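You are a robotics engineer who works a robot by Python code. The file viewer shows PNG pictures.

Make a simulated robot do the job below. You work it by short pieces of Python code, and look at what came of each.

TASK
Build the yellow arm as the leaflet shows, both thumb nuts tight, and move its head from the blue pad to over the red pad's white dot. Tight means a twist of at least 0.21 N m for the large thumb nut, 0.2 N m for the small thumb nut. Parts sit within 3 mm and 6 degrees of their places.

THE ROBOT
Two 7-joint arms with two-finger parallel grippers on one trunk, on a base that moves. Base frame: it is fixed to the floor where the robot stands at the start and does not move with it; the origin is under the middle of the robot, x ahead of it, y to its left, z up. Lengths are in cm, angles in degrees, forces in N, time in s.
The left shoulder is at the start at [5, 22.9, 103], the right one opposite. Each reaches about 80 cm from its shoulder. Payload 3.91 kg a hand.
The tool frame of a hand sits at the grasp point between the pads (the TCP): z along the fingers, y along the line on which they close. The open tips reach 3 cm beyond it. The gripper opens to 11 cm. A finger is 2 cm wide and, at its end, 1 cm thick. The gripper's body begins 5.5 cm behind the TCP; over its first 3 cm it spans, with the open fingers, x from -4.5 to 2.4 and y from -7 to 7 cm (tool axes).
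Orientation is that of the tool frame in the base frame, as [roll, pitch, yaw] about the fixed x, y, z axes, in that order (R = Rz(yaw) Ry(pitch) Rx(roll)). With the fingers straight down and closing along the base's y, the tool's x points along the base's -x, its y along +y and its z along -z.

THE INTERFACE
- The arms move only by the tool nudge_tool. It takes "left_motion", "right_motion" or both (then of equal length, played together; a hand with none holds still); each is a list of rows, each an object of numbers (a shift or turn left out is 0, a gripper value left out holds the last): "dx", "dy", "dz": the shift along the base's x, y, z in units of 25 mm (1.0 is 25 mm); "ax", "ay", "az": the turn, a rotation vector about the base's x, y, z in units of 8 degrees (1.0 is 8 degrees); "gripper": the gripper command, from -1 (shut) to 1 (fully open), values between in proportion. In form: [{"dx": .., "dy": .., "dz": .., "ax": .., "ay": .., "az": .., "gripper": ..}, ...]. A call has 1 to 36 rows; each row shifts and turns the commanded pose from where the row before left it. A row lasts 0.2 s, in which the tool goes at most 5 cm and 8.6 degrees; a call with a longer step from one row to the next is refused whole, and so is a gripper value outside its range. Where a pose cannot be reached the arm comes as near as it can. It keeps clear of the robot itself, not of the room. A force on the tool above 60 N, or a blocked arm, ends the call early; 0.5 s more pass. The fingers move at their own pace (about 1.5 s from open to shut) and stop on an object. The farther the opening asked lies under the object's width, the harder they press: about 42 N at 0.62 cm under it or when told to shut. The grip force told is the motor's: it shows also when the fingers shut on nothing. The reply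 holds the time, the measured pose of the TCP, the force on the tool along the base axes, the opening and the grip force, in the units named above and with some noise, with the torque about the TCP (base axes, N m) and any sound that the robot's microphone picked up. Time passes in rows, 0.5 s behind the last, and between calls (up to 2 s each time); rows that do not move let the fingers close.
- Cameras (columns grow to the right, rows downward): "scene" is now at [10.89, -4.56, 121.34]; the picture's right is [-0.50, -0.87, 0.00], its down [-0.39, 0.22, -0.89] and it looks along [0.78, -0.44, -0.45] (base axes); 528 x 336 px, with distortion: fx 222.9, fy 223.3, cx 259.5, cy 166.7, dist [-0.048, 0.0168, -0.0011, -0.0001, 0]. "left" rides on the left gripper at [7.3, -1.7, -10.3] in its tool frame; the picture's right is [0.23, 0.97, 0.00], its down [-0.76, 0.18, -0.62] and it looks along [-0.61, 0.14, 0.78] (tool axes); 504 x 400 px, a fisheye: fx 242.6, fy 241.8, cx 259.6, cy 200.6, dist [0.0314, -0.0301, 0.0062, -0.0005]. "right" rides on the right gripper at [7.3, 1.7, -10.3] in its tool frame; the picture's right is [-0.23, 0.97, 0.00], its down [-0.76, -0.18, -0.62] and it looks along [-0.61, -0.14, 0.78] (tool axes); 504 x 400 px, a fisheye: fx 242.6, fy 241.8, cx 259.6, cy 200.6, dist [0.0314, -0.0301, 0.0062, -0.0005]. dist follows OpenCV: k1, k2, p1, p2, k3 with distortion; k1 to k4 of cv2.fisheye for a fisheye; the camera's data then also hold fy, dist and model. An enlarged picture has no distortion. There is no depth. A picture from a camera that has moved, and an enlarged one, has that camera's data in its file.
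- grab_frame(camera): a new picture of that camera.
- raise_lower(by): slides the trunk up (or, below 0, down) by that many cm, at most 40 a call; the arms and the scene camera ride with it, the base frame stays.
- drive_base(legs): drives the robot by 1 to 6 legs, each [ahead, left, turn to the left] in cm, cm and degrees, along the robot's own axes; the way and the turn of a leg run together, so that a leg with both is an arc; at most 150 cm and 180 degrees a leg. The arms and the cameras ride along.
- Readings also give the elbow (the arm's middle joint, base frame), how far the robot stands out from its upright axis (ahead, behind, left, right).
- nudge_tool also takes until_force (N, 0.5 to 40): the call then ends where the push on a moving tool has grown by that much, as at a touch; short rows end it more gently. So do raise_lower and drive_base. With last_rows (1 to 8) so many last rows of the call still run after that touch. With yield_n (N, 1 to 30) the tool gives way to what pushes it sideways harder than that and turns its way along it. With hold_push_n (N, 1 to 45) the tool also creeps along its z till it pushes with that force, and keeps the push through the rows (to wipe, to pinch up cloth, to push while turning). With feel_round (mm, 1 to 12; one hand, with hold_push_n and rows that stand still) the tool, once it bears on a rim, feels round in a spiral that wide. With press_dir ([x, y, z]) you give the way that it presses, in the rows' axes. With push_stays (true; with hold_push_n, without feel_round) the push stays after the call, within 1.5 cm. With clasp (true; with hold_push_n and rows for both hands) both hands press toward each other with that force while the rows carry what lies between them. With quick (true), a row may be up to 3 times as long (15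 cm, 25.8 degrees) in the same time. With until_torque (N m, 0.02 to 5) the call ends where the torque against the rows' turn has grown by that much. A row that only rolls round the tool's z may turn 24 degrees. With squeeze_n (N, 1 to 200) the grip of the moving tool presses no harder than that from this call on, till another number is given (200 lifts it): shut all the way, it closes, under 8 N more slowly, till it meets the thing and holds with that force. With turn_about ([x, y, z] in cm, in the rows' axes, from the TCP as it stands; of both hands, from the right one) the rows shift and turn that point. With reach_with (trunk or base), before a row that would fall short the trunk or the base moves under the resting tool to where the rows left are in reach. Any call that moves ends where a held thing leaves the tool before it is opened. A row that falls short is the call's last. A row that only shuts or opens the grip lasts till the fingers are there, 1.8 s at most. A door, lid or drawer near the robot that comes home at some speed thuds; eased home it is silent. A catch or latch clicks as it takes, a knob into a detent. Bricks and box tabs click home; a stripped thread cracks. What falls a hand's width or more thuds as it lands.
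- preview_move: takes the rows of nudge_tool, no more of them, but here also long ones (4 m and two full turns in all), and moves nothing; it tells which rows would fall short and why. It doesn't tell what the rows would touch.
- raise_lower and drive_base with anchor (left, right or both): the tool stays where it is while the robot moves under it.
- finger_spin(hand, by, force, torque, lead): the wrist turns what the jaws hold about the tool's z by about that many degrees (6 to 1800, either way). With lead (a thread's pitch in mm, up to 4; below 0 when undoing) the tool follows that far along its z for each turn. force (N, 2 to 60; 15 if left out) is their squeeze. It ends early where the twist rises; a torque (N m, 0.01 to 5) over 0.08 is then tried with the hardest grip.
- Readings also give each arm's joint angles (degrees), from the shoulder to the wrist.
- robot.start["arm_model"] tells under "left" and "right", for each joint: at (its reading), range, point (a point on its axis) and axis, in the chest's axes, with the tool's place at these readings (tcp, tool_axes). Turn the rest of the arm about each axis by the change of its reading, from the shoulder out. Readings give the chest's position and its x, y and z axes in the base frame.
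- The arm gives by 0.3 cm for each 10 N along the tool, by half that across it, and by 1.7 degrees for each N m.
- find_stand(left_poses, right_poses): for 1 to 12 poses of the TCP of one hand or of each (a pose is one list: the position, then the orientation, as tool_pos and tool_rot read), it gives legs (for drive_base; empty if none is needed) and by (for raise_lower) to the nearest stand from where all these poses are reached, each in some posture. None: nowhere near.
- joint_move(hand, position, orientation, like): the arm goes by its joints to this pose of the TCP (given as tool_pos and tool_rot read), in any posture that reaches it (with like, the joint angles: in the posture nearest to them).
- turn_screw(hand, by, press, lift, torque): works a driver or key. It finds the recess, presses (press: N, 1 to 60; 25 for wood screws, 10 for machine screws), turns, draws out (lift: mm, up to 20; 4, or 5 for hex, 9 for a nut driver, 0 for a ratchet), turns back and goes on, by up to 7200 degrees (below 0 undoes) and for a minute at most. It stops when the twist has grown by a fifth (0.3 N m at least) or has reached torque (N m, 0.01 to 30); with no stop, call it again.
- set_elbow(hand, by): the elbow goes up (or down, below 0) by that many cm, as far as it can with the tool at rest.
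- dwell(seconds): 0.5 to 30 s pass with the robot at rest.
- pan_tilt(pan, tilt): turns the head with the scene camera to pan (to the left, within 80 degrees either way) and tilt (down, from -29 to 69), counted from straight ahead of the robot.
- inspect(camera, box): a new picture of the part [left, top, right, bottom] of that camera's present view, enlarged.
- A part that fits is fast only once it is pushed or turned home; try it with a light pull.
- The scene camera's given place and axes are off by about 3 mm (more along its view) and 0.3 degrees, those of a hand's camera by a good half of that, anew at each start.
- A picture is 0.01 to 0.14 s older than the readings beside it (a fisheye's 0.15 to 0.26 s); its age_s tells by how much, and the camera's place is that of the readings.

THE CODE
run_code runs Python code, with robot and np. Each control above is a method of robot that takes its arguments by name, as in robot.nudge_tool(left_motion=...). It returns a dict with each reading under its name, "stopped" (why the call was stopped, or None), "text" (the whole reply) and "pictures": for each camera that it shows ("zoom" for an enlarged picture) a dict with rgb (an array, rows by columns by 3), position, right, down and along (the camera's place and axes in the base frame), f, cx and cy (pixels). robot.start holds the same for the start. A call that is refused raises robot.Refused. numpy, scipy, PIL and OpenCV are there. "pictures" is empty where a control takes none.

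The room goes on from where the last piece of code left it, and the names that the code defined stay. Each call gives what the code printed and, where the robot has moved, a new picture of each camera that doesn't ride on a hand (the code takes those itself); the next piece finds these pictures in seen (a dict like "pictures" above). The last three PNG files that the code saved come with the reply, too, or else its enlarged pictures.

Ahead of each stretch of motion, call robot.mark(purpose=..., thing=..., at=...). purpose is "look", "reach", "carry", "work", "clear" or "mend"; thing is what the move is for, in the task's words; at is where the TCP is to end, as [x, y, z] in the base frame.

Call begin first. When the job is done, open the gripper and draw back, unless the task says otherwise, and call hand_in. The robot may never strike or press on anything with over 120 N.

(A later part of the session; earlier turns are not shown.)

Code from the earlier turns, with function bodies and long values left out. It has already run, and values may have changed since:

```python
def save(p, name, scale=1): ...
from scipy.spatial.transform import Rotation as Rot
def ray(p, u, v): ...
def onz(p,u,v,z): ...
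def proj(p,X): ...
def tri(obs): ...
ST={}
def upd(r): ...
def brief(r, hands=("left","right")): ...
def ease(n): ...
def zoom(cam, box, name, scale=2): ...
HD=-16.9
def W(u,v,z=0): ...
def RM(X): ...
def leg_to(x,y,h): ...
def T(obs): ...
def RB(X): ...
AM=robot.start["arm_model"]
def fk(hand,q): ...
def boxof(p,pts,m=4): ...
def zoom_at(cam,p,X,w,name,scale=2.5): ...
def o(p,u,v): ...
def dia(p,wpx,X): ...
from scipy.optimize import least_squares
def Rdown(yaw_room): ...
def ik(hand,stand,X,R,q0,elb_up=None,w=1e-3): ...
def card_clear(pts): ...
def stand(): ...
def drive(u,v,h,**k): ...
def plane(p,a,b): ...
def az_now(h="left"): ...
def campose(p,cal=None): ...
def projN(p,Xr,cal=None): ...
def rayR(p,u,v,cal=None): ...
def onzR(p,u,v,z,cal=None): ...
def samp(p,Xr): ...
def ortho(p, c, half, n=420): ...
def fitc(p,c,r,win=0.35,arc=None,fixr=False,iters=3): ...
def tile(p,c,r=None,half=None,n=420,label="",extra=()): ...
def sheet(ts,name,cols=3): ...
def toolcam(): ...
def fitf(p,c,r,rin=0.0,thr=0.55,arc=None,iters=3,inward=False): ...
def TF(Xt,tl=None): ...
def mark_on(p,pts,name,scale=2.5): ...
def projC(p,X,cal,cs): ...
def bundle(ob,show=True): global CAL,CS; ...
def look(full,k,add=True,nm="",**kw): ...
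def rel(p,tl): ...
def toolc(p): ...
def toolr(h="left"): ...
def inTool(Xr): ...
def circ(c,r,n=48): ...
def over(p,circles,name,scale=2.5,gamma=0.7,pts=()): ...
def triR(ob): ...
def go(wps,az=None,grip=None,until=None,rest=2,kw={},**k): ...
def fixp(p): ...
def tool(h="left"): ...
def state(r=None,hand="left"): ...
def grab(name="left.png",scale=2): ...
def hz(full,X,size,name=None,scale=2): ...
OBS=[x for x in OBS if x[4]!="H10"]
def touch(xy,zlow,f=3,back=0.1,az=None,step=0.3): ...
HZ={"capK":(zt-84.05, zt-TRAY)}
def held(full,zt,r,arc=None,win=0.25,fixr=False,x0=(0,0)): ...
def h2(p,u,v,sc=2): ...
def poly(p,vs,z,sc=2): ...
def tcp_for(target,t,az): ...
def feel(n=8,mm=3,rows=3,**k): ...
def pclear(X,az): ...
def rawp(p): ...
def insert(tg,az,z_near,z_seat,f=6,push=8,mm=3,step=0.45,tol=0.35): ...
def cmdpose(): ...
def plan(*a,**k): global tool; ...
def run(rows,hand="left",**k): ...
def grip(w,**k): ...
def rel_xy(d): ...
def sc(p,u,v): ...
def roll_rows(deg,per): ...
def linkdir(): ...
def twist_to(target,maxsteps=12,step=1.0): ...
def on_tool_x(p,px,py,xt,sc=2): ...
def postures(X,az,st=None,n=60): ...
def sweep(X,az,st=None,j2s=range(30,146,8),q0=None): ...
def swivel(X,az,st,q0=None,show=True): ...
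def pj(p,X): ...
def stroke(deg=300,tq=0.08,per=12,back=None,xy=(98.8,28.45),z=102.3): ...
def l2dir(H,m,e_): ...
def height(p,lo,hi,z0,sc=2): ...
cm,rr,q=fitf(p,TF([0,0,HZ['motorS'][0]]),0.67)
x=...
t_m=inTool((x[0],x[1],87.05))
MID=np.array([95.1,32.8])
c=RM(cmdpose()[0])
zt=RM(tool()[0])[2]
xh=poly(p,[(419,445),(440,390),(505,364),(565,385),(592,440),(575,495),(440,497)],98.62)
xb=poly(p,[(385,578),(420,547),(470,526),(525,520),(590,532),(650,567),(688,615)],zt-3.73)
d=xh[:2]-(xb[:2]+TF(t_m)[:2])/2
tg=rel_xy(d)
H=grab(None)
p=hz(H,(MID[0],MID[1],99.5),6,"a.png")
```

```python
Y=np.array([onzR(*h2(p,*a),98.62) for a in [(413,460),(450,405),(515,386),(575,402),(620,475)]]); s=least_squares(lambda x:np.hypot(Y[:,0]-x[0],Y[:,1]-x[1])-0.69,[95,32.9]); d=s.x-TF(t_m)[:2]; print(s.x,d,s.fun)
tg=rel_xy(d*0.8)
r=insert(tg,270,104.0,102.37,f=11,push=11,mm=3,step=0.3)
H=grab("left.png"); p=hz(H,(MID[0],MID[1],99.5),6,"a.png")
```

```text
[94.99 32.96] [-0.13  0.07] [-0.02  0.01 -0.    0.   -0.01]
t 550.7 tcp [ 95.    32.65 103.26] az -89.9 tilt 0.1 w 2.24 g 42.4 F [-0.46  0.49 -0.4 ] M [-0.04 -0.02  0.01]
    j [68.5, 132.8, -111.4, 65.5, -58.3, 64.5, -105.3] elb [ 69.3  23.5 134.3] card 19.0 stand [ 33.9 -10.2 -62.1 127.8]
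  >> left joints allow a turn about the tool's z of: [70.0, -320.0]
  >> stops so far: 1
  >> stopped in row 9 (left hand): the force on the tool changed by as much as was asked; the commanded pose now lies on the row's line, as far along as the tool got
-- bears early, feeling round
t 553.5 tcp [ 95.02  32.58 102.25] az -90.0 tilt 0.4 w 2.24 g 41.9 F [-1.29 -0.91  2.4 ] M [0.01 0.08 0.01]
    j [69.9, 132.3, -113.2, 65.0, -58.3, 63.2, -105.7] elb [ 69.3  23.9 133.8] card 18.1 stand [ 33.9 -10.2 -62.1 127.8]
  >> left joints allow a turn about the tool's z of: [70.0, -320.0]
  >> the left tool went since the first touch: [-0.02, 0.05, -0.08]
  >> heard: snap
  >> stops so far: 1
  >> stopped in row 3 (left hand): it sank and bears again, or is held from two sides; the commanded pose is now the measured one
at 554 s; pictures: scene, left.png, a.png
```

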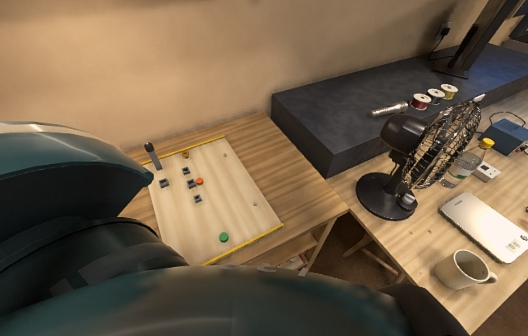

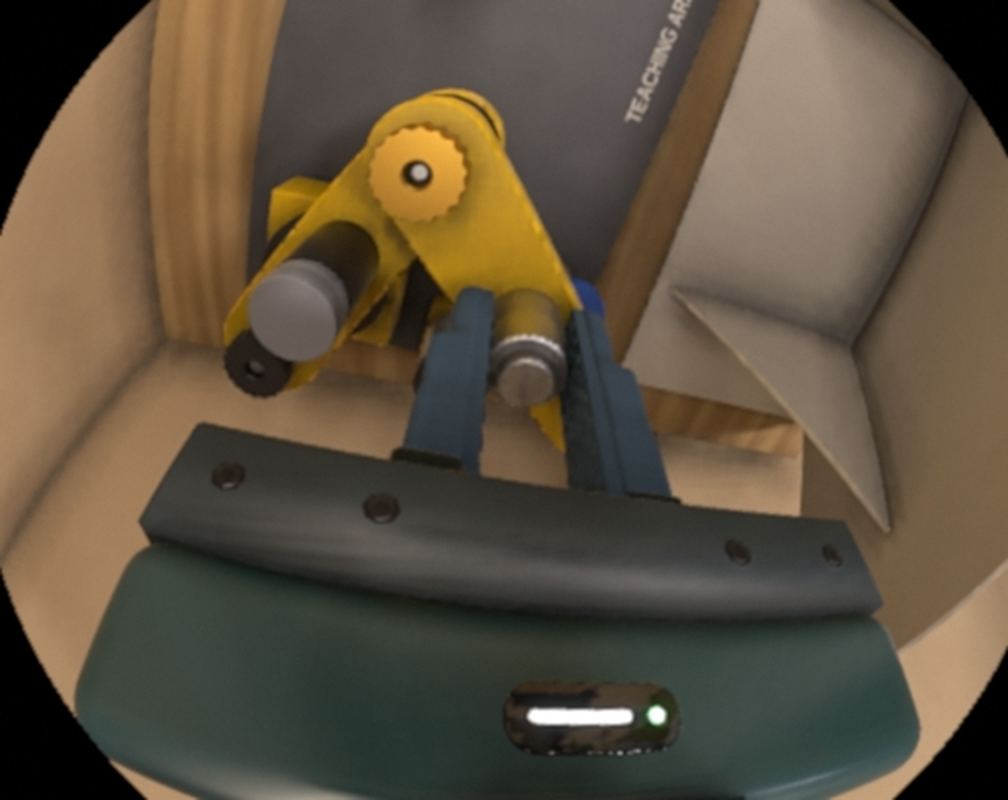

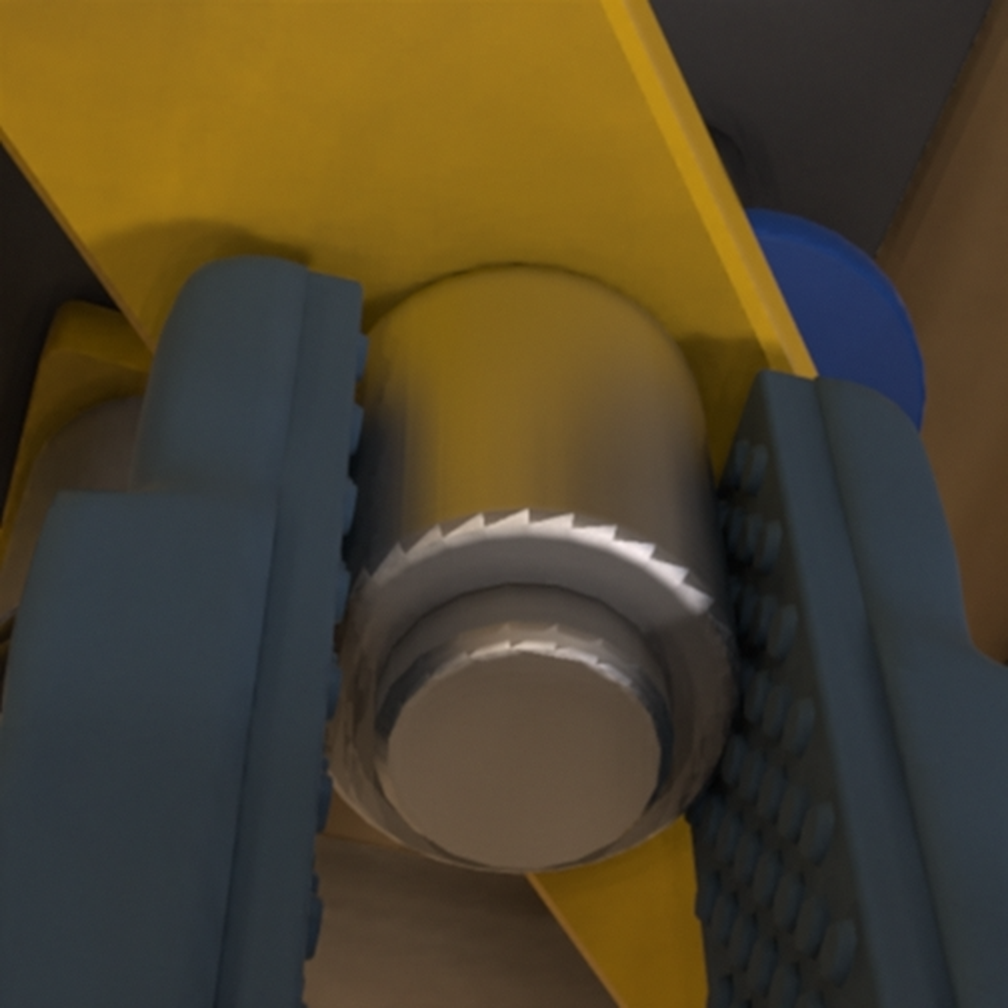

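```python
BOSS=TF([t_m[0],t_m[1],0.35]); print(BOSS)
def swivel1(X,az,j1s=(10,25,40,60,80,100)):
    u,v,h,zc=stand(); a=np.radians(h+HD); Rc=np.array([[np.cos(a),-np.sin(a),0],[np.sin(a),np.cos(a),0],[0,0,1]]); c=W(u,v,zc)
    Xc=Rc.T@(W(*X)-c); Rl=Rc.T@Rdown(az); rg=np.array(AM['left']["range"]); out=[]
    for j1 in j1s:
        s=np.array([j1,75,-35-j1,100,-100,55,0],float)
        def f(q):
            p,Rm,pts=fk('left',q); return list(p-Xc)+list(20*Rot.from_matrix(Rm@Rl.T).as_rotvec())+[q[0]-j1]+list(1e-4*(q-s))
        s_=least_squares(f,np.clip(s,rg[:,0]+1,rg[:,1]-1),bounds=(rg[:,0],rg[:,1]))
        p,Rm,pts=fk('left',s_.x); pts=np.array([RM(c+Rc@k) for k in pts])
        if s_.cost<0.02: out.append("j1 %.0f j2 %.0f ez %.0f c %.1f"%(s_.x[0],s_.x[1],pts[3][2],card_clear(pts)))
    print(X," | ".join(out))
for X in [(93.2,-19.75,92),(93.2,-19.75,86),(107.3,-18.9,93),(107.3,-18.9,87),(106.7,-8.4,96),(106.7,-8.4,106),(70.7,-19.8,92),(70.7,-19.8,86)]: swivel1(X,270)
```

```text
[ 94.99  32.79 101.9 ]
(93.2, -19.75, 92) j1 10 j2 77 ez 120 c 11.8 | j1 25 j2 81 ez 123 c 13.5 | j1 40 j2 82 ez 124 c 14.5 | j1 60 j2 83 ez 125 c 15.4 | j1 80 j2 82 ez 126 c 16.3 | j1 100 j2 80 ez 128 c 17.4
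(93.2, -19.75, 86) j1 10 j2 70 ez 117 c 8.0 | j1 25 j2 75 ez 119 c 10.6 | j1 40 j2 76 ez 121 c 12.2 | j1 60 j2 77 ez 123 c 13.9 | j1 80 j2 75 ez 125 c 15.6
(107.3, -18.9, 93) j1 25 j2 52 ez 111 c 5.6 | j1 40 j2 68 ez 119 c 11.9 | j1 60 j2 72 ez 122 c 15.3 | j1 80 j2 71 ez 125 c 18.0 | j1 100 j2 65 ez 129 c 21.4
(107.3, -18.9, 87) j1 40 j2 62 ez 116 c 10.4 | j1 60 j2 65 ez 120 c 14.4 | j1 80 j2 62 ez 124 c 18.2
(106.7, -8.4, 96) j1 10 j2 88 ez 126 c 18.0 | j1 25 j2 89 ez 126 c 18.2 | j1 40 j2 89 ez 127 c 18.3 | j1 60 j2 89 ez 127 c 18.4 | j1 80 j2 89 ez 127 c 18.5 | j1 100 j2 89 ez 127 c 18.6
(106.7, -8.4, 106) j1 10 j2 101 ez 133 c 23.8 | j1 25 j2 97 ez 131 c 22.3 | j1 40 j2 96 ez 130 c 21.4 | j1 60 j2 95 ez 129 c 20.6 | j1 80 j2 94 ez 128 c 19.9 | j1 100 j2 94 ez 127 c 19.2
(70.7, -19.8, 92) j1 10 j2 71 ez 117 c 7.9 | j1 25 j2 75 ez 119 c 9.9 | j1 40 j2 76 ez 121 c 11.4 | j1 60 j2 76 ez 123 c 13.1 | j1 80 j2 74 ez 125 c 15.1 | j1 100 j2 68 ez 128 c 17.9
(70.7, -19.8, 86) j1 10 j2 67 ez 115 c 5.0 | j1 25 j2 70 ez 117 c 7.3 | j1 40 j2 71 ez 119 c 9.3 | j1 60 j2 70 ez 121 c 11.9 | j1 80 j2 65 ez 124 c 15.2
at 554 s; pictures: none, as the robot has not moved
```

```python
c=RM(tool()[0])
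robot.mark(purpose="clear",thing="small motor",at=list(W(c[0],c[1],107)))
r=grip(3.4)
c=RM(cmdpose()[0])
r=go([(c[0],c[1],107.0)],az=270,rest=0)
robot.mark(purpose="reach",thing="orange cap",at=list(W(93.2,-19.75,86.0)))
r=upd(robot.set_elbow(hand="left",by=-7)); state(r)
r=go([(96.5,20,108),(96,-3,104.5),(94,-16,97),(93.2,-19.75,91.5)],az=270,grip=3.4,rest=3)
H=grab("left.png")
p,cm,rr,q=look(H,'capO',nm='capO hover'); over(p,[(cm,rr)],"a.png",scale=1.5)
```

```text
t 554.1 tcp [ 95.1   32.75 102.08] az -90.0 tilt 0.4 w 3.45 g 0.1 F [ 0.04  0.22 -1.  ] M [-0.02  0.   -0.01]
    j [70.2, 132.2, -113.4, 64.7, -58.3, 63.3, -105.8] elb [ 69.4  23.8 133.1] card 18.0 stand [ 33.9 -10.2 -62.1 127.8]
  >> left joints allow a turn about the tool's z of: [70.0, -320.0]
  >> stops so far: 1
t 555.1 tcp [ 95.02  32.76 106.94] az -90.0 tilt 0.4 w 3.45 g 0.1 F [0.52 0.37 0.2 ] M [ 0.03 -0.01  0.02]
    j [64.3, 135.1, -106.2, 66.3, -57.0, 67.8, -105.9] elb [ 68.4  23.6 136.2] card 21.9 stand [ 33.9 -10.2 -62.1 127.9]
  >> left joints allow a turn about the tool's z of: [70.0, -330.0]
  >> stops so far: 1
t 556.4 tcp [ 95.04  32.8  106.9 ] az -90.0 tilt 0.4 w 3.45 g 0.0 F [ 0.84 -0.37  0.2 ] M [-0.01  0.01 -0.01]
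    j [87.0, 138.2, -95.6, 66.2, -84.5, 83.8, -100.1] elb [ 66.   25.8 128.7] card 19.1 stand [ 33.9 -10.2 -62.1 127.9]
  >> stops so far: 1
t 561.0 tcp [ 93.2  -19.67  91.45] az -89.9 tilt 0.4 w 3.45 g 0.1 F [-1.11  0.92  0.  ] M [0.01 0.01 0.  ]
    j [70.7, 81.7, -101.5, 95.6, -96.4, 60.2, -11.8] elb [ 86.3   4.9 125.5] card 15.8 stand [ 33.9 -10.2 -62.1 128. ]
  >> left joints allow a turn about the tool's z of: [160.0, -180.0]
  >> stops so far: 1
capO [ 93.04 -19.65  84.07] r 1.125 q 0.60 off [-0.05  0.1   0.  ]
at 561 s; pictures: scene, left.png, a.png
```

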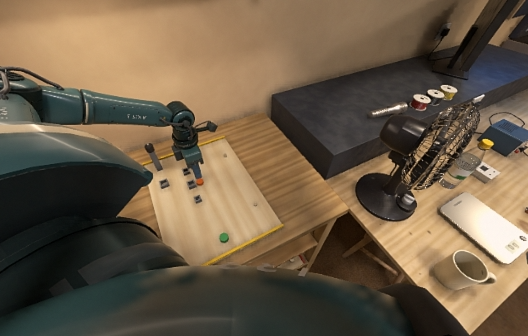

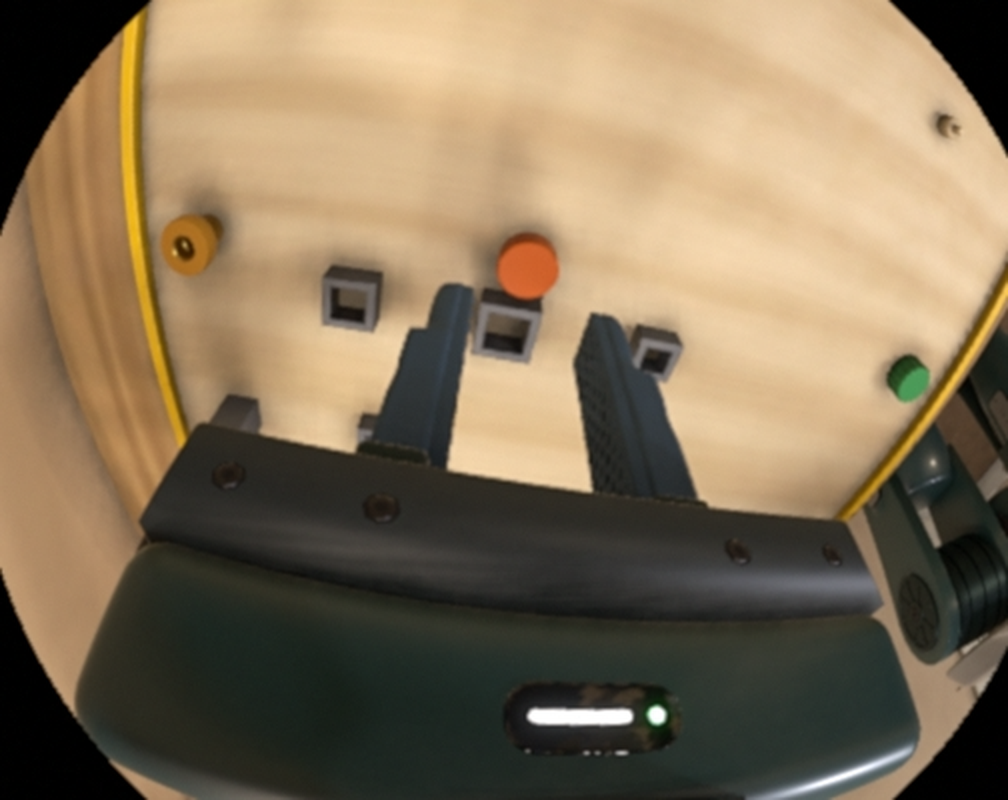

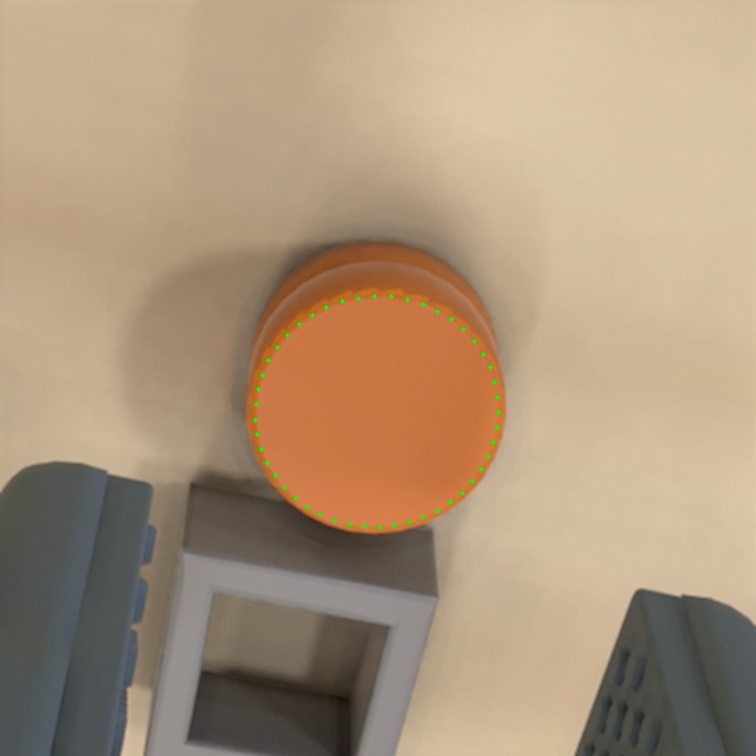

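```python
print("holder",onzR(*h2(p,192,483,1.5),82.9),onzR(*h2(p,433,530,1.5),82.9))
pb1,cb,rb,q=look(H,'bush',nm='capO hover')
r=go([(93.05,-19.7,88.5),(93.05,-19.7,86.05)],az=270,rest=1)
r=grip(0)
zt=RM(tool()[0])[2]; HZ['capO']=(zt-84.07,zt-82.9); print(HZ['capO'])
H=grab(None); p=hz(H,TF([0,0,HZ['capO'][0]]),3.8)
cm,rr,q=fitf(p,TF([0,0,HZ['capO'][0]]),1.12,rin=0.8,thr=0.35); t_c=inTool(cm); print(cm,t_c,rr,q); over(p,[(cm,rr)],"b.png",scale=1.5)
if 2.2<ST['left_width']<2.5:
    tg=tcp_for(BOSS,t_c,270)
    robot.mark(purpose="carry",thing="orange cap",at=list(W(tg[0],tg[1],104.65)))
    c=RM(cmdpose()[0])
    r=go([(c[0],c[1],90),(94,-15,98),(95.8,-2,106),(96.3,20,109),(tg[0],tg[1],107.5)],az=270,rest=3)
    H=grab("left.png"); p=hz(H,(BOSS[0],BOSS[1],102.5),6,"a.png")
```

```text
holder [ 94.54 -18.04  82.9 ] [ 92.03 -18.09  82.9 ]
bush [107.22 -18.8   85.1 ] r 1.259 q 0.83 off [-0.07  0.06  0.  ]
t 562.0 tcp [ 93.09 -19.9   86.14] az -90.1 tilt 0.4 w 3.45 g 0.0 F [1.05 1.36 1.1 ] M [-0.04 -0.01 -0.02]
    j [64.9, 76.3, -103.5, 89.5, -96.8, 52.5, -11.5] elb [ 86.7   2.6 124. ] card 14.5 stand [ 33.9 -10.2 -62.1 128. ]
  >> left joints allow a turn about the tool's z of: [160.0, -180.0]
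  >> stops so far: 1
t 562.5 tcp [ 93.09 -19.9   86.14] az -90.1 tilt 0.4 w 2.28 g 41.6 F [0.42 0.34 0.8 ] M [ 0.    0.   -0.01]
    j [64.8, 76.4, -103.5, 89.5, -96.8, 52.5, -11.5] elb [ 86.7   2.6 124. ] card 14.4 stand [ 33.9 -10.2 -62.1 128. ]
  >> left joints allow a turn about the tool's z of: [160.0, -180.0]
  >> stops so far: 1
(2.0700000000000074, 3.239999999999995)
[ 93.25 -19.59  84.07] [-0.29 -0.16  2.07] 0.9160522955832908 0.18888888888888888
t 567.6 tcp [ 94.92  32.58 107.41] az -90.0 tilt 0.2 w 2.29 g 41.6 F [-0.03  0.1  -0.4 ] M [-0.03  0.02  0.01]
    j [86.6, 138.6, -93.5, 67.3, -85.5, 85.7, -99.3] elb [ 65.6  25.9 128.9] card 19.4 stand [ 33.9 -10.2 -62.1 127.4]
  >> left joints allow a turn about the tool's z of: [70.0, -270.0]
  >> stops so far: 1
at 568 s; pictures: scene, b.png, left.png, a.png
```

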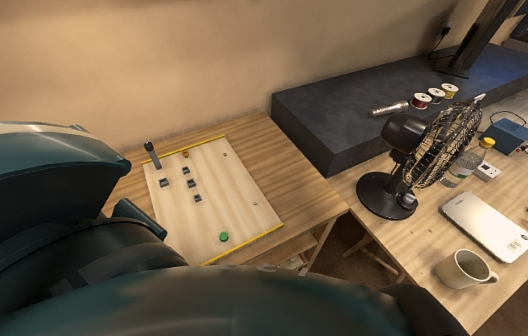

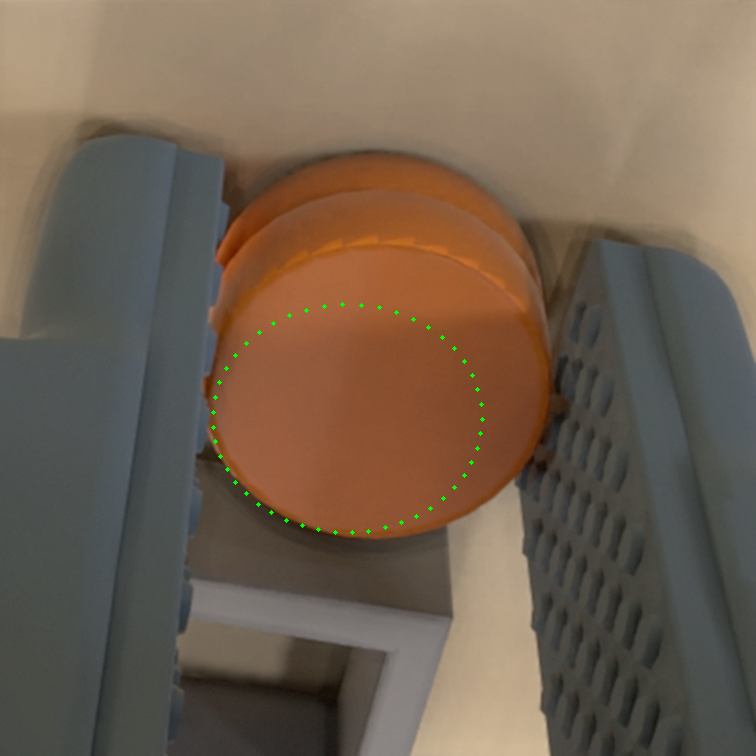

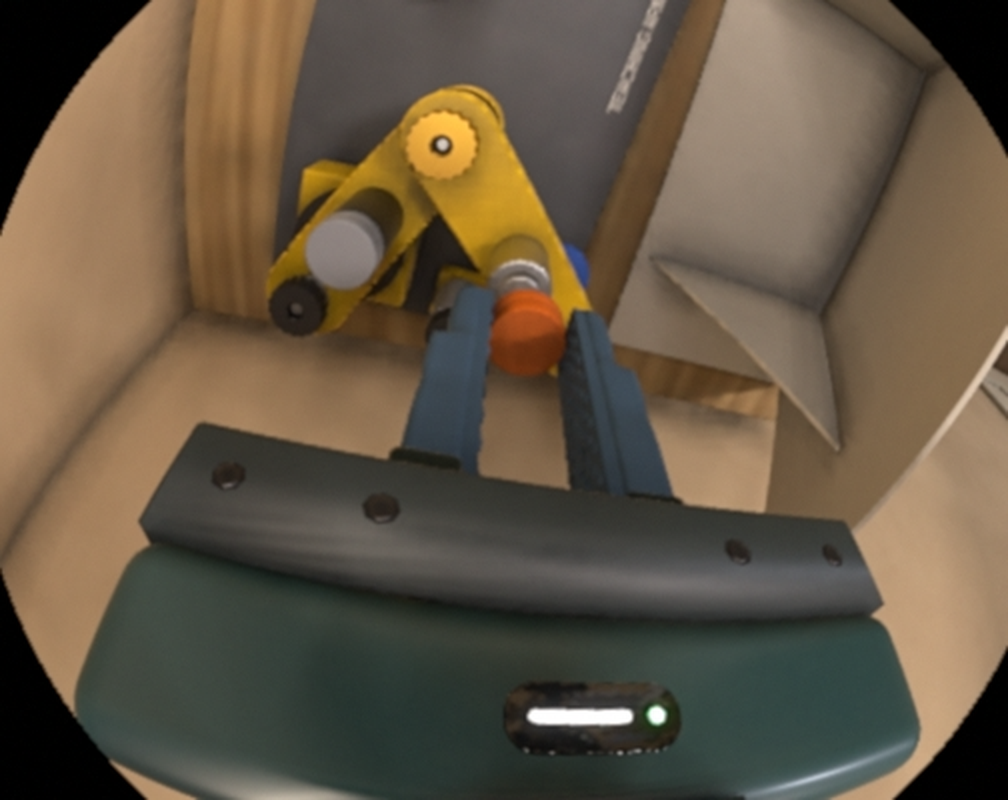

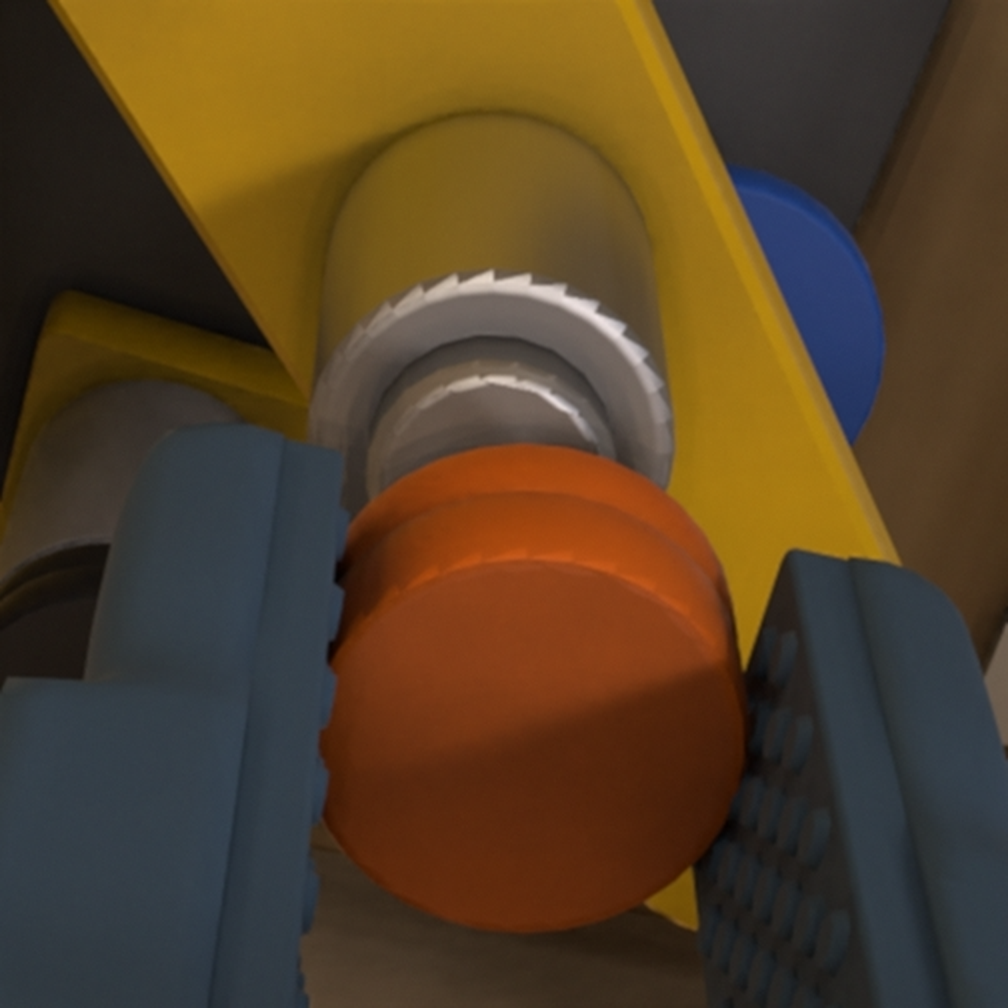

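```python
zt=RM(tool()[0])[2]
xc=poly(p,[(323,790),(345,858),(420,912),(520,932),(620,914),(700,858),(744,750),(735,690),(680,600),(610,562),(520,548),(430,568)],zt-2.07-0.05); print(inTool((xc[0],xc[1],zt-2.1)))
xc2=poly(p,[(350,525),(400,478),(460,452),(525,444),(600,456),(670,495),(718,560)],zt-3.22); print(inTool((xc2[0],xc2[1],zt-3.22)))
xm=poly(p,[(308,425),(330,360),(390,300),(490,270),(570,284),(630,328),(668,400),(675,450)],101.42)
xm2=poly(p,[(340,208),(380,155),(430,122),(490,111),(560,126),(610,168),(642,215)],98.62)
print(RM(cmdpose()[0]),RM(tool()[0]))
```

```text
[94.91 32.65  1.18] [  25.9   48.    74.2  102.   129.7  157.5 -166.7 -148.1 -117.8  -97.3  -74.9  -52.3] [1.12 1.2  1.2  1.19 1.19 1.18 1.16 1.15 1.19 1.19 1.2  1.19]
[-0.06  0.01  2.1 ]
[94.93 32.59  1.18] [ -23.3  -42.5  -60.   -77.1  -97.1 -119.  -142.6] [1.18 1.19 1.18 1.18 1.18 1.18 1.18]
[-0.   -0.02  3.22]
[95.06 32.79  1.19] [   5.7  -17.1  -44.3  -76.4 -100.9 -124.  -150.8 -167.9] [1.19 1.19 1.18 1.19 1.2  1.19 1.18 1.19]
[95.08 32.76  1.17] [ -11.1  -35.   -56.1  -77.1 -101.8 -124.9 -145.5] [1.18 1.16 1.18 1.18 1.18 1.15 1.18]
[ 94.87  32.53 107.46] [ 94.92  32.58 107.41]
at 568 s; pictures: none, as the robot has not moved
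```

```python
t_c=np.array([-0.03,0,3.2]); B=np.array([95.07,32.78])
tg=rel_xy(B-np.array([94.92,32.61]))
r=go([(tg[0],tg[1],105.7)],az=270,rest=2,vmax=0.8)
d=B-TF(t_c)[:2]; print(d)
tg=rel_xy(d*0.6)
r=insert(tg,270,105.45,104.7,f=11,push=11,mm=2.5,step=0.25,tol=0.2)
H=grab("left.png"); p=hz(H,(BOSS[0],BOSS[1],101.5),6,"a.png")
```

```text
t 568.9 tcp [ 94.88  32.76 105.81] az -90.0 tilt 0.2 w 2.29 g 42.1 F [-0.37  0.52 -1.3 ] M [ 0.   -0.01  0.  ]
    j [88.2, 138.3, -96.1, 66.8, -85.9, 83.8, -99.6] elb [ 65.8  25.9 128. ] card 18.1 stand [ 33.9 -10.2 -62.1 127.4]
  >> left joints allow a turn about the tool's z of: [70.0, -270.0]
  >> stops so far: 1
[ 0.19 -0.02]
t 571.4 tcp [ 95.13  32.85 104.94] az -90.1 tilt 0.3 w 2.29 g 42.3 F [-2.59  1.3   3.1 ] M [ 0.05  0.05 -0.02]
    j [88.9, 137.7, -97.7, 65.9, -86.1, 82.7, -99.8] elb [ 66.1  25.8 127.5] card 17.6 stand [ 33.9 -10.2 -62.1 127.5]
  >> left joints allow a turn about the tool's z of: [70.0, -270.0]
  >> heard: snap
  >> stops so far: 1
  >> stopped in row 9 (left hand): the force on the tool changed by as much as was asked; the commanded pose now lies on the row's line, as far along as the tool got
at 571 s; pictures: scene, left.png, a.png
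```

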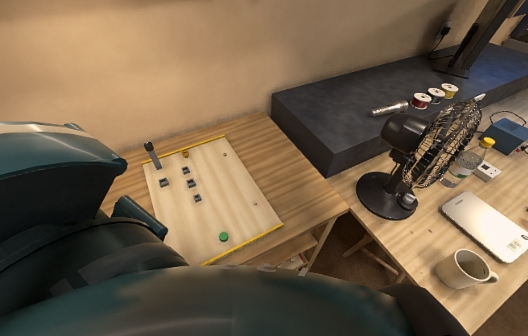

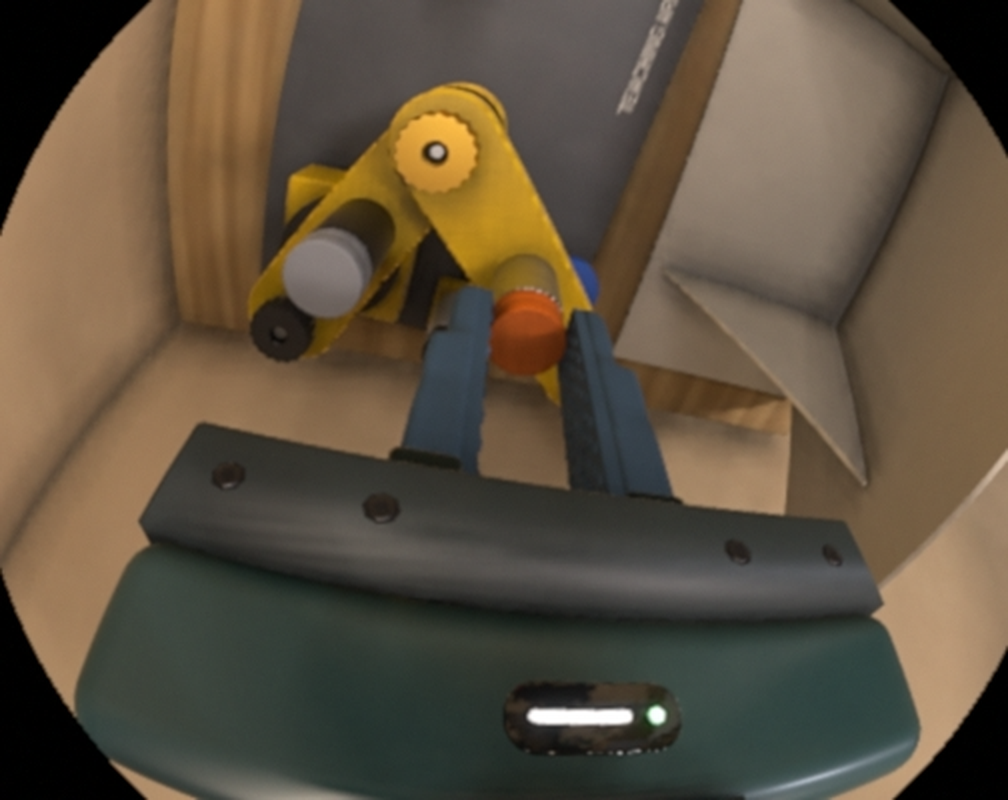

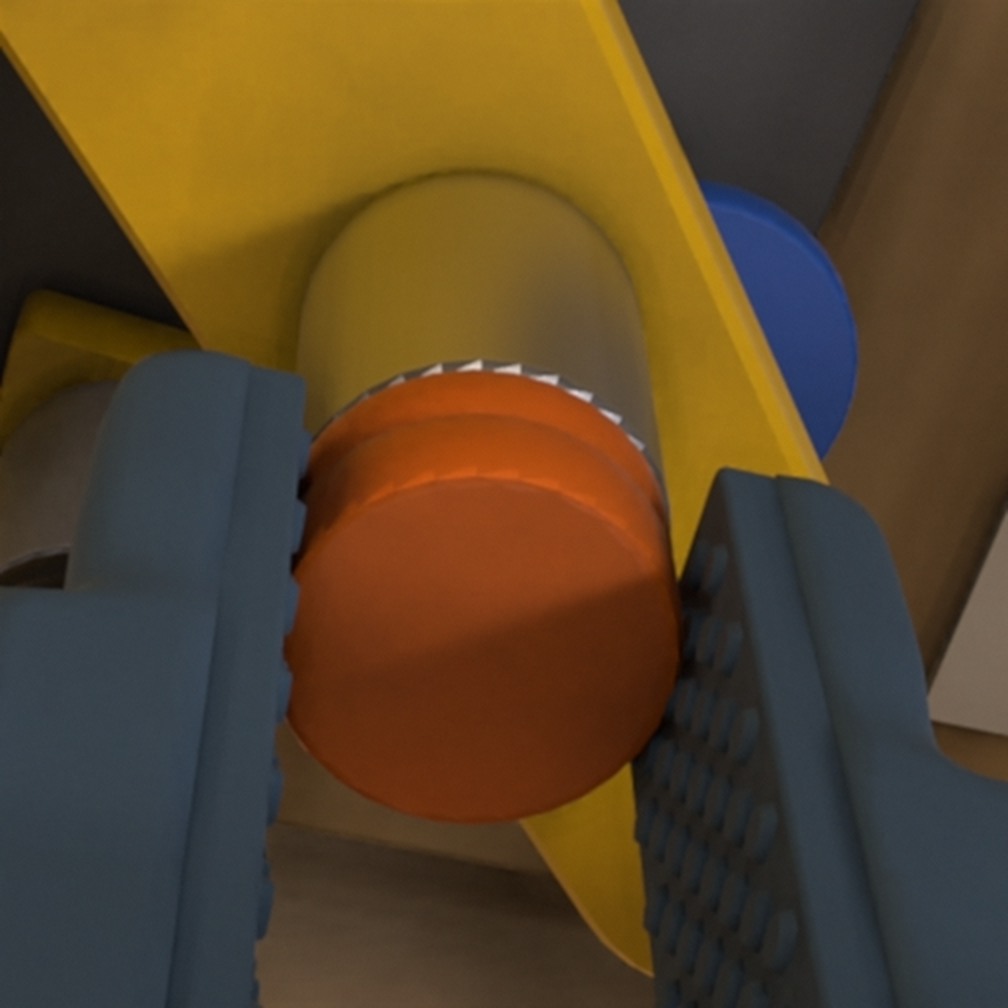

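```python
c=RM(tool()[0])
robot.mark(purpose="clear",thing="orange cap",at=list(W(c[0],c[1],108)))
r=grip(3.6)
c=RM(cmdpose()[0])
robot.mark(purpose="reach",thing="brass bushing",at=list(W(107.25,-18.85,87.5)))
r=go([(c[0],c[1],107.8),(96.5,24,109),(100,-3,106),(105,-16.5,101),(107.2,-19.0,93.5)],az=270,grip=3.6,rest=3)
H=grab("left.png")
p,cb,rb,q=look(H,'bush',nm='bush hover'); over(p,[(cb,rb)],"b.png",scale=1.5)
p=hz(H,(107.25,-18.85,84.2),5,"a.png")
```

```text
t 572.4 tcp [ 95.14  32.85 104.95] az -90.1 tilt 0.3 w 3.61 g 0.1 F [-0.06  0.19 -0.3 ] M [-0.01  0.04 -0.01]
    j [88.9, 137.8, -97.6, 66.1, -86.0, 82.7, -99.9] elb [ 66.1  25.6 127.6] card 17.5 stand [ 33.9 -10.2 -62.1 127.5]
  >> left joints allow a turn about the tool's z of: [70.0, -270.0]
  >> stops so far: 1
t 578.2 tcp [107.14 -19.1   93.24] az -90.0 tilt 0.4 w 3.61 g 0.1 F [ 0.05 -0.51  0.6 ] M [0.   0.   0.01]
    j [70.7, 72.3, -94.8, 58.9, -82.6, 66.9, -42.4] elb [ 87.2   0.  123.6] card 16.6 stand [ 33.9 -10.2 -62.1 127.6]
  >> left joints allow a turn about the tool's z of: [130.0, -210.0]
  >> stops so far: 1
bush [107.2 -18.9  85.1] r 1.252 q 0.58 off [-0.08 -0.04  0.  ]
at 578 s; pictures: scene, left.png, b.png, a.png
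```

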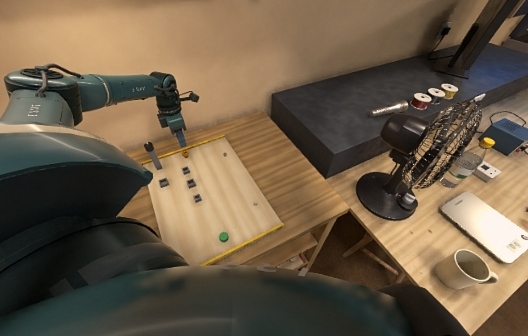

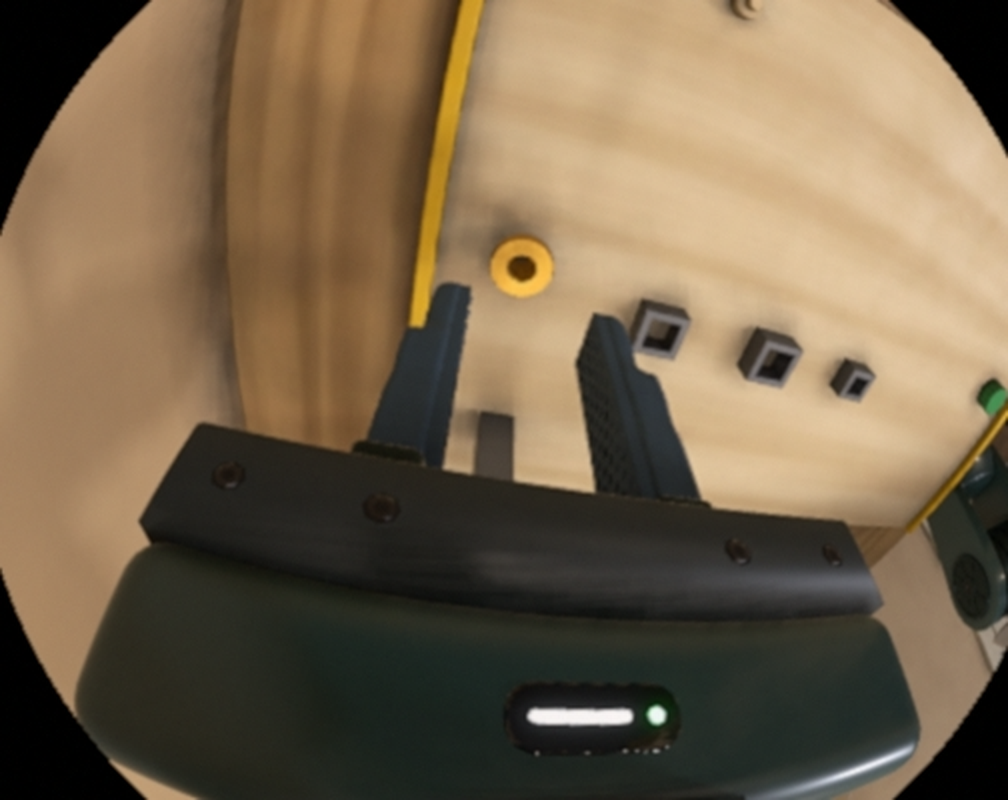

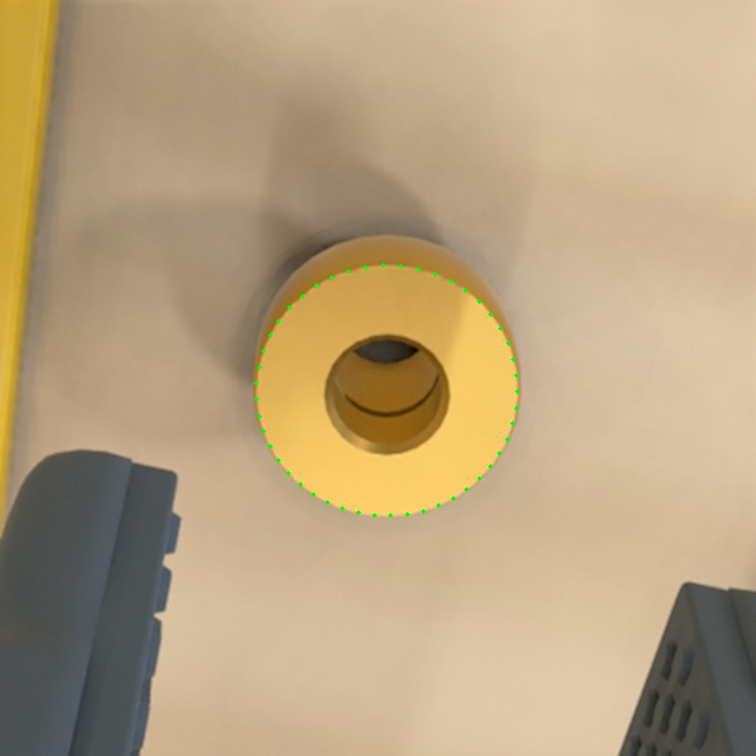

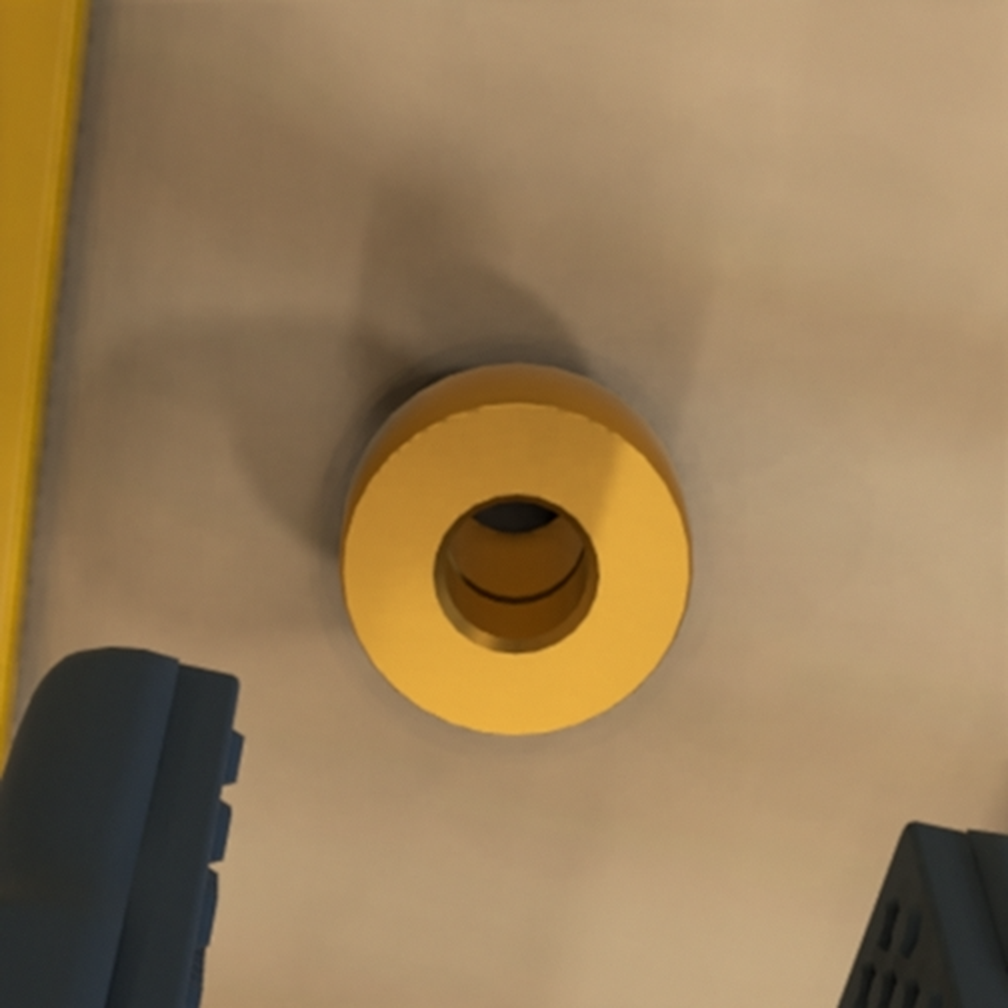

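```python
ob=[(o[1],*o[2]) for o in OBS if o[0]=='bush']; print(len(ob),[o[4] for o in OBS if o[0]=='bush'])
ob2=[(pb1,*projN(pb1,np.array([107.22,-18.8,85.1]))[0]),(p,516,569)]
Xb,e=triR([ob2[0],h2(p,516,569)]); print(Xb,e)
Xb2,e=triR(ob[-3:]+[h2(p,516,569)]); print(Xb2,e)
ztop=85.1
top=onzR(*h2(p,520,402),ztop)
zs=np.arange(83.5,85.1,0.01); ee=[np.linalg.norm(onzR(*h2(p,521,362),z)[:2]-top[:2]) for z in zs]; print("flange underside",zs[np.argmin(ee)],min(ee))
print("rim",onzR(*h2(p,88,50),82.9),onzR(*h2(p,20,660),82.9))
print(poly(p,[(433,573),(460,515),(516,494),(575,517),(600,573),(575,630),(516,654),(458,630)],85.1))
```

```text
3 ['C', 'H10', 'capO hover']
[107.21 -18.88  85.1 ] [0.07, 0.07]
[107.24 -18.85  85.04] [0.04, 0.03, 0.07, 0.08]
flange underside 84.2700000000004 0.011656541287457047
rim [110.9  -21.16  82.9 ] [110.84 -16.37  82.9 ]
[107.2  -18.91   0.6 ] [  11.5  -34.8  -76.4 -120.7 -165.2  149.   103.    57.5] [0.61 0.61 0.6  0.6  0.61 0.6  0.61 0.6 ]
[107.2  -18.91   0.6 ]
at 578 s; pictures: none, as the robot has not moved
```

```python
r=go([(107.22,-18.88,89.5),(107.22,-18.88,87.42)],az=270,rest=2)
r=grip(0)
zt=RM(tool()[0])[2]; HZ['bush']=(zt-85.1,zt-84.28,zt-82.9); print(HZ['bush'])
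H=grab(None); p=hz(H,TF([0,0,HZ['bush'][0]]),3.8)
cm,rr,q=fitf(p,TF([0,0,HZ['bush'][0]]),0.6,rin=0.9,inward=True,thr=0.9); t_b=inTool(cm); print(cm,t_b,rr,q); over(p,[(cm,rr)],"b.png",scale=1.5)
END=np.array([91.75,36.75])
if 2.35<ST['left_width']<2.6:
    tg=tcp_for(END,t_b if q>0.4 else np.zeros(3),270)
    robot.mark(purpose="carry",thing="brass bushing",at=list(W(tg[0],tg[1],101.8)))
    c=RM(cmdpose()[0])
    r=go([(c[0],c[1],92),(104,-18,101),(98,-4,107),(94,20,110),(92.3,33,109.5),(tg[0],tg[1],105.5)],az=270,rest=3)
    H=grab("left.png"); p=hz(H,(END[0],END[1],100),6,"a.png")
```

```text
t 579.3 tcp [107.16 -18.95  87.39] az -90.0 tilt 0.3 w 3.61 g 0.0 F [ 0.57  0.17 -0.7 ] M [0.05 0.   0.02]
    j [62.8, 66.5, -94.8, 50.4, -78.3, 60.0, -46.4] elb [ 86.7  -2.1 121. ] card 14.8 stand [ 33.9 -10.2 -62.1 127.6]
  >> left joints allow a turn about the tool's z of: [120.0, -220.0]
  >> stops so far: 1
t 580.1 tcp [107.14 -18.99  87.58] az -90.0 tilt 0.3 w 2.48 g 41.8 F [ 0.3   0.72 -0.1 ] M [0.02 0.04 0.  ]
    j [63.0, 66.6, -94.8, 50.7, -78.5, 60.1, -46.3] elb [ 86.7  -2.1 120.8] card 14.9 stand [ 33.9 -10.2 -62.1 127.6]
  >> left joints allow a turn about the tool's z of: [120.0, -220.0]
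  >> stops so far: 1
(2.480000000000004, 3.299999999999997, 4.679999999999993)
[107.14 -18.93  85.1 ] [-0.07 -0.    2.48] 0.6044227550983284 0.7222222222222222
t 586.4 tcp [ 92.11  36.66 105.47] az -90.0 tilt 0.3 w 2.48 g 42.2 F [-1.72 -0.52 -1.3 ] M [ 0.    0.02 -0.03]
    j [89.6, 142.2, -95.8, 63.6, -86.9, 84.8, -106.5] elb [ 63.9  26.2 126.9] card 17.3 stand [ 33.9 -10.2 -62.1 127.1]
  >> left joints allow a turn about the tool's z of: [60.0, -280.0]
  >> stops so far: 1
at 586 s; pictures: scene, b.png, left.png, a.png
```

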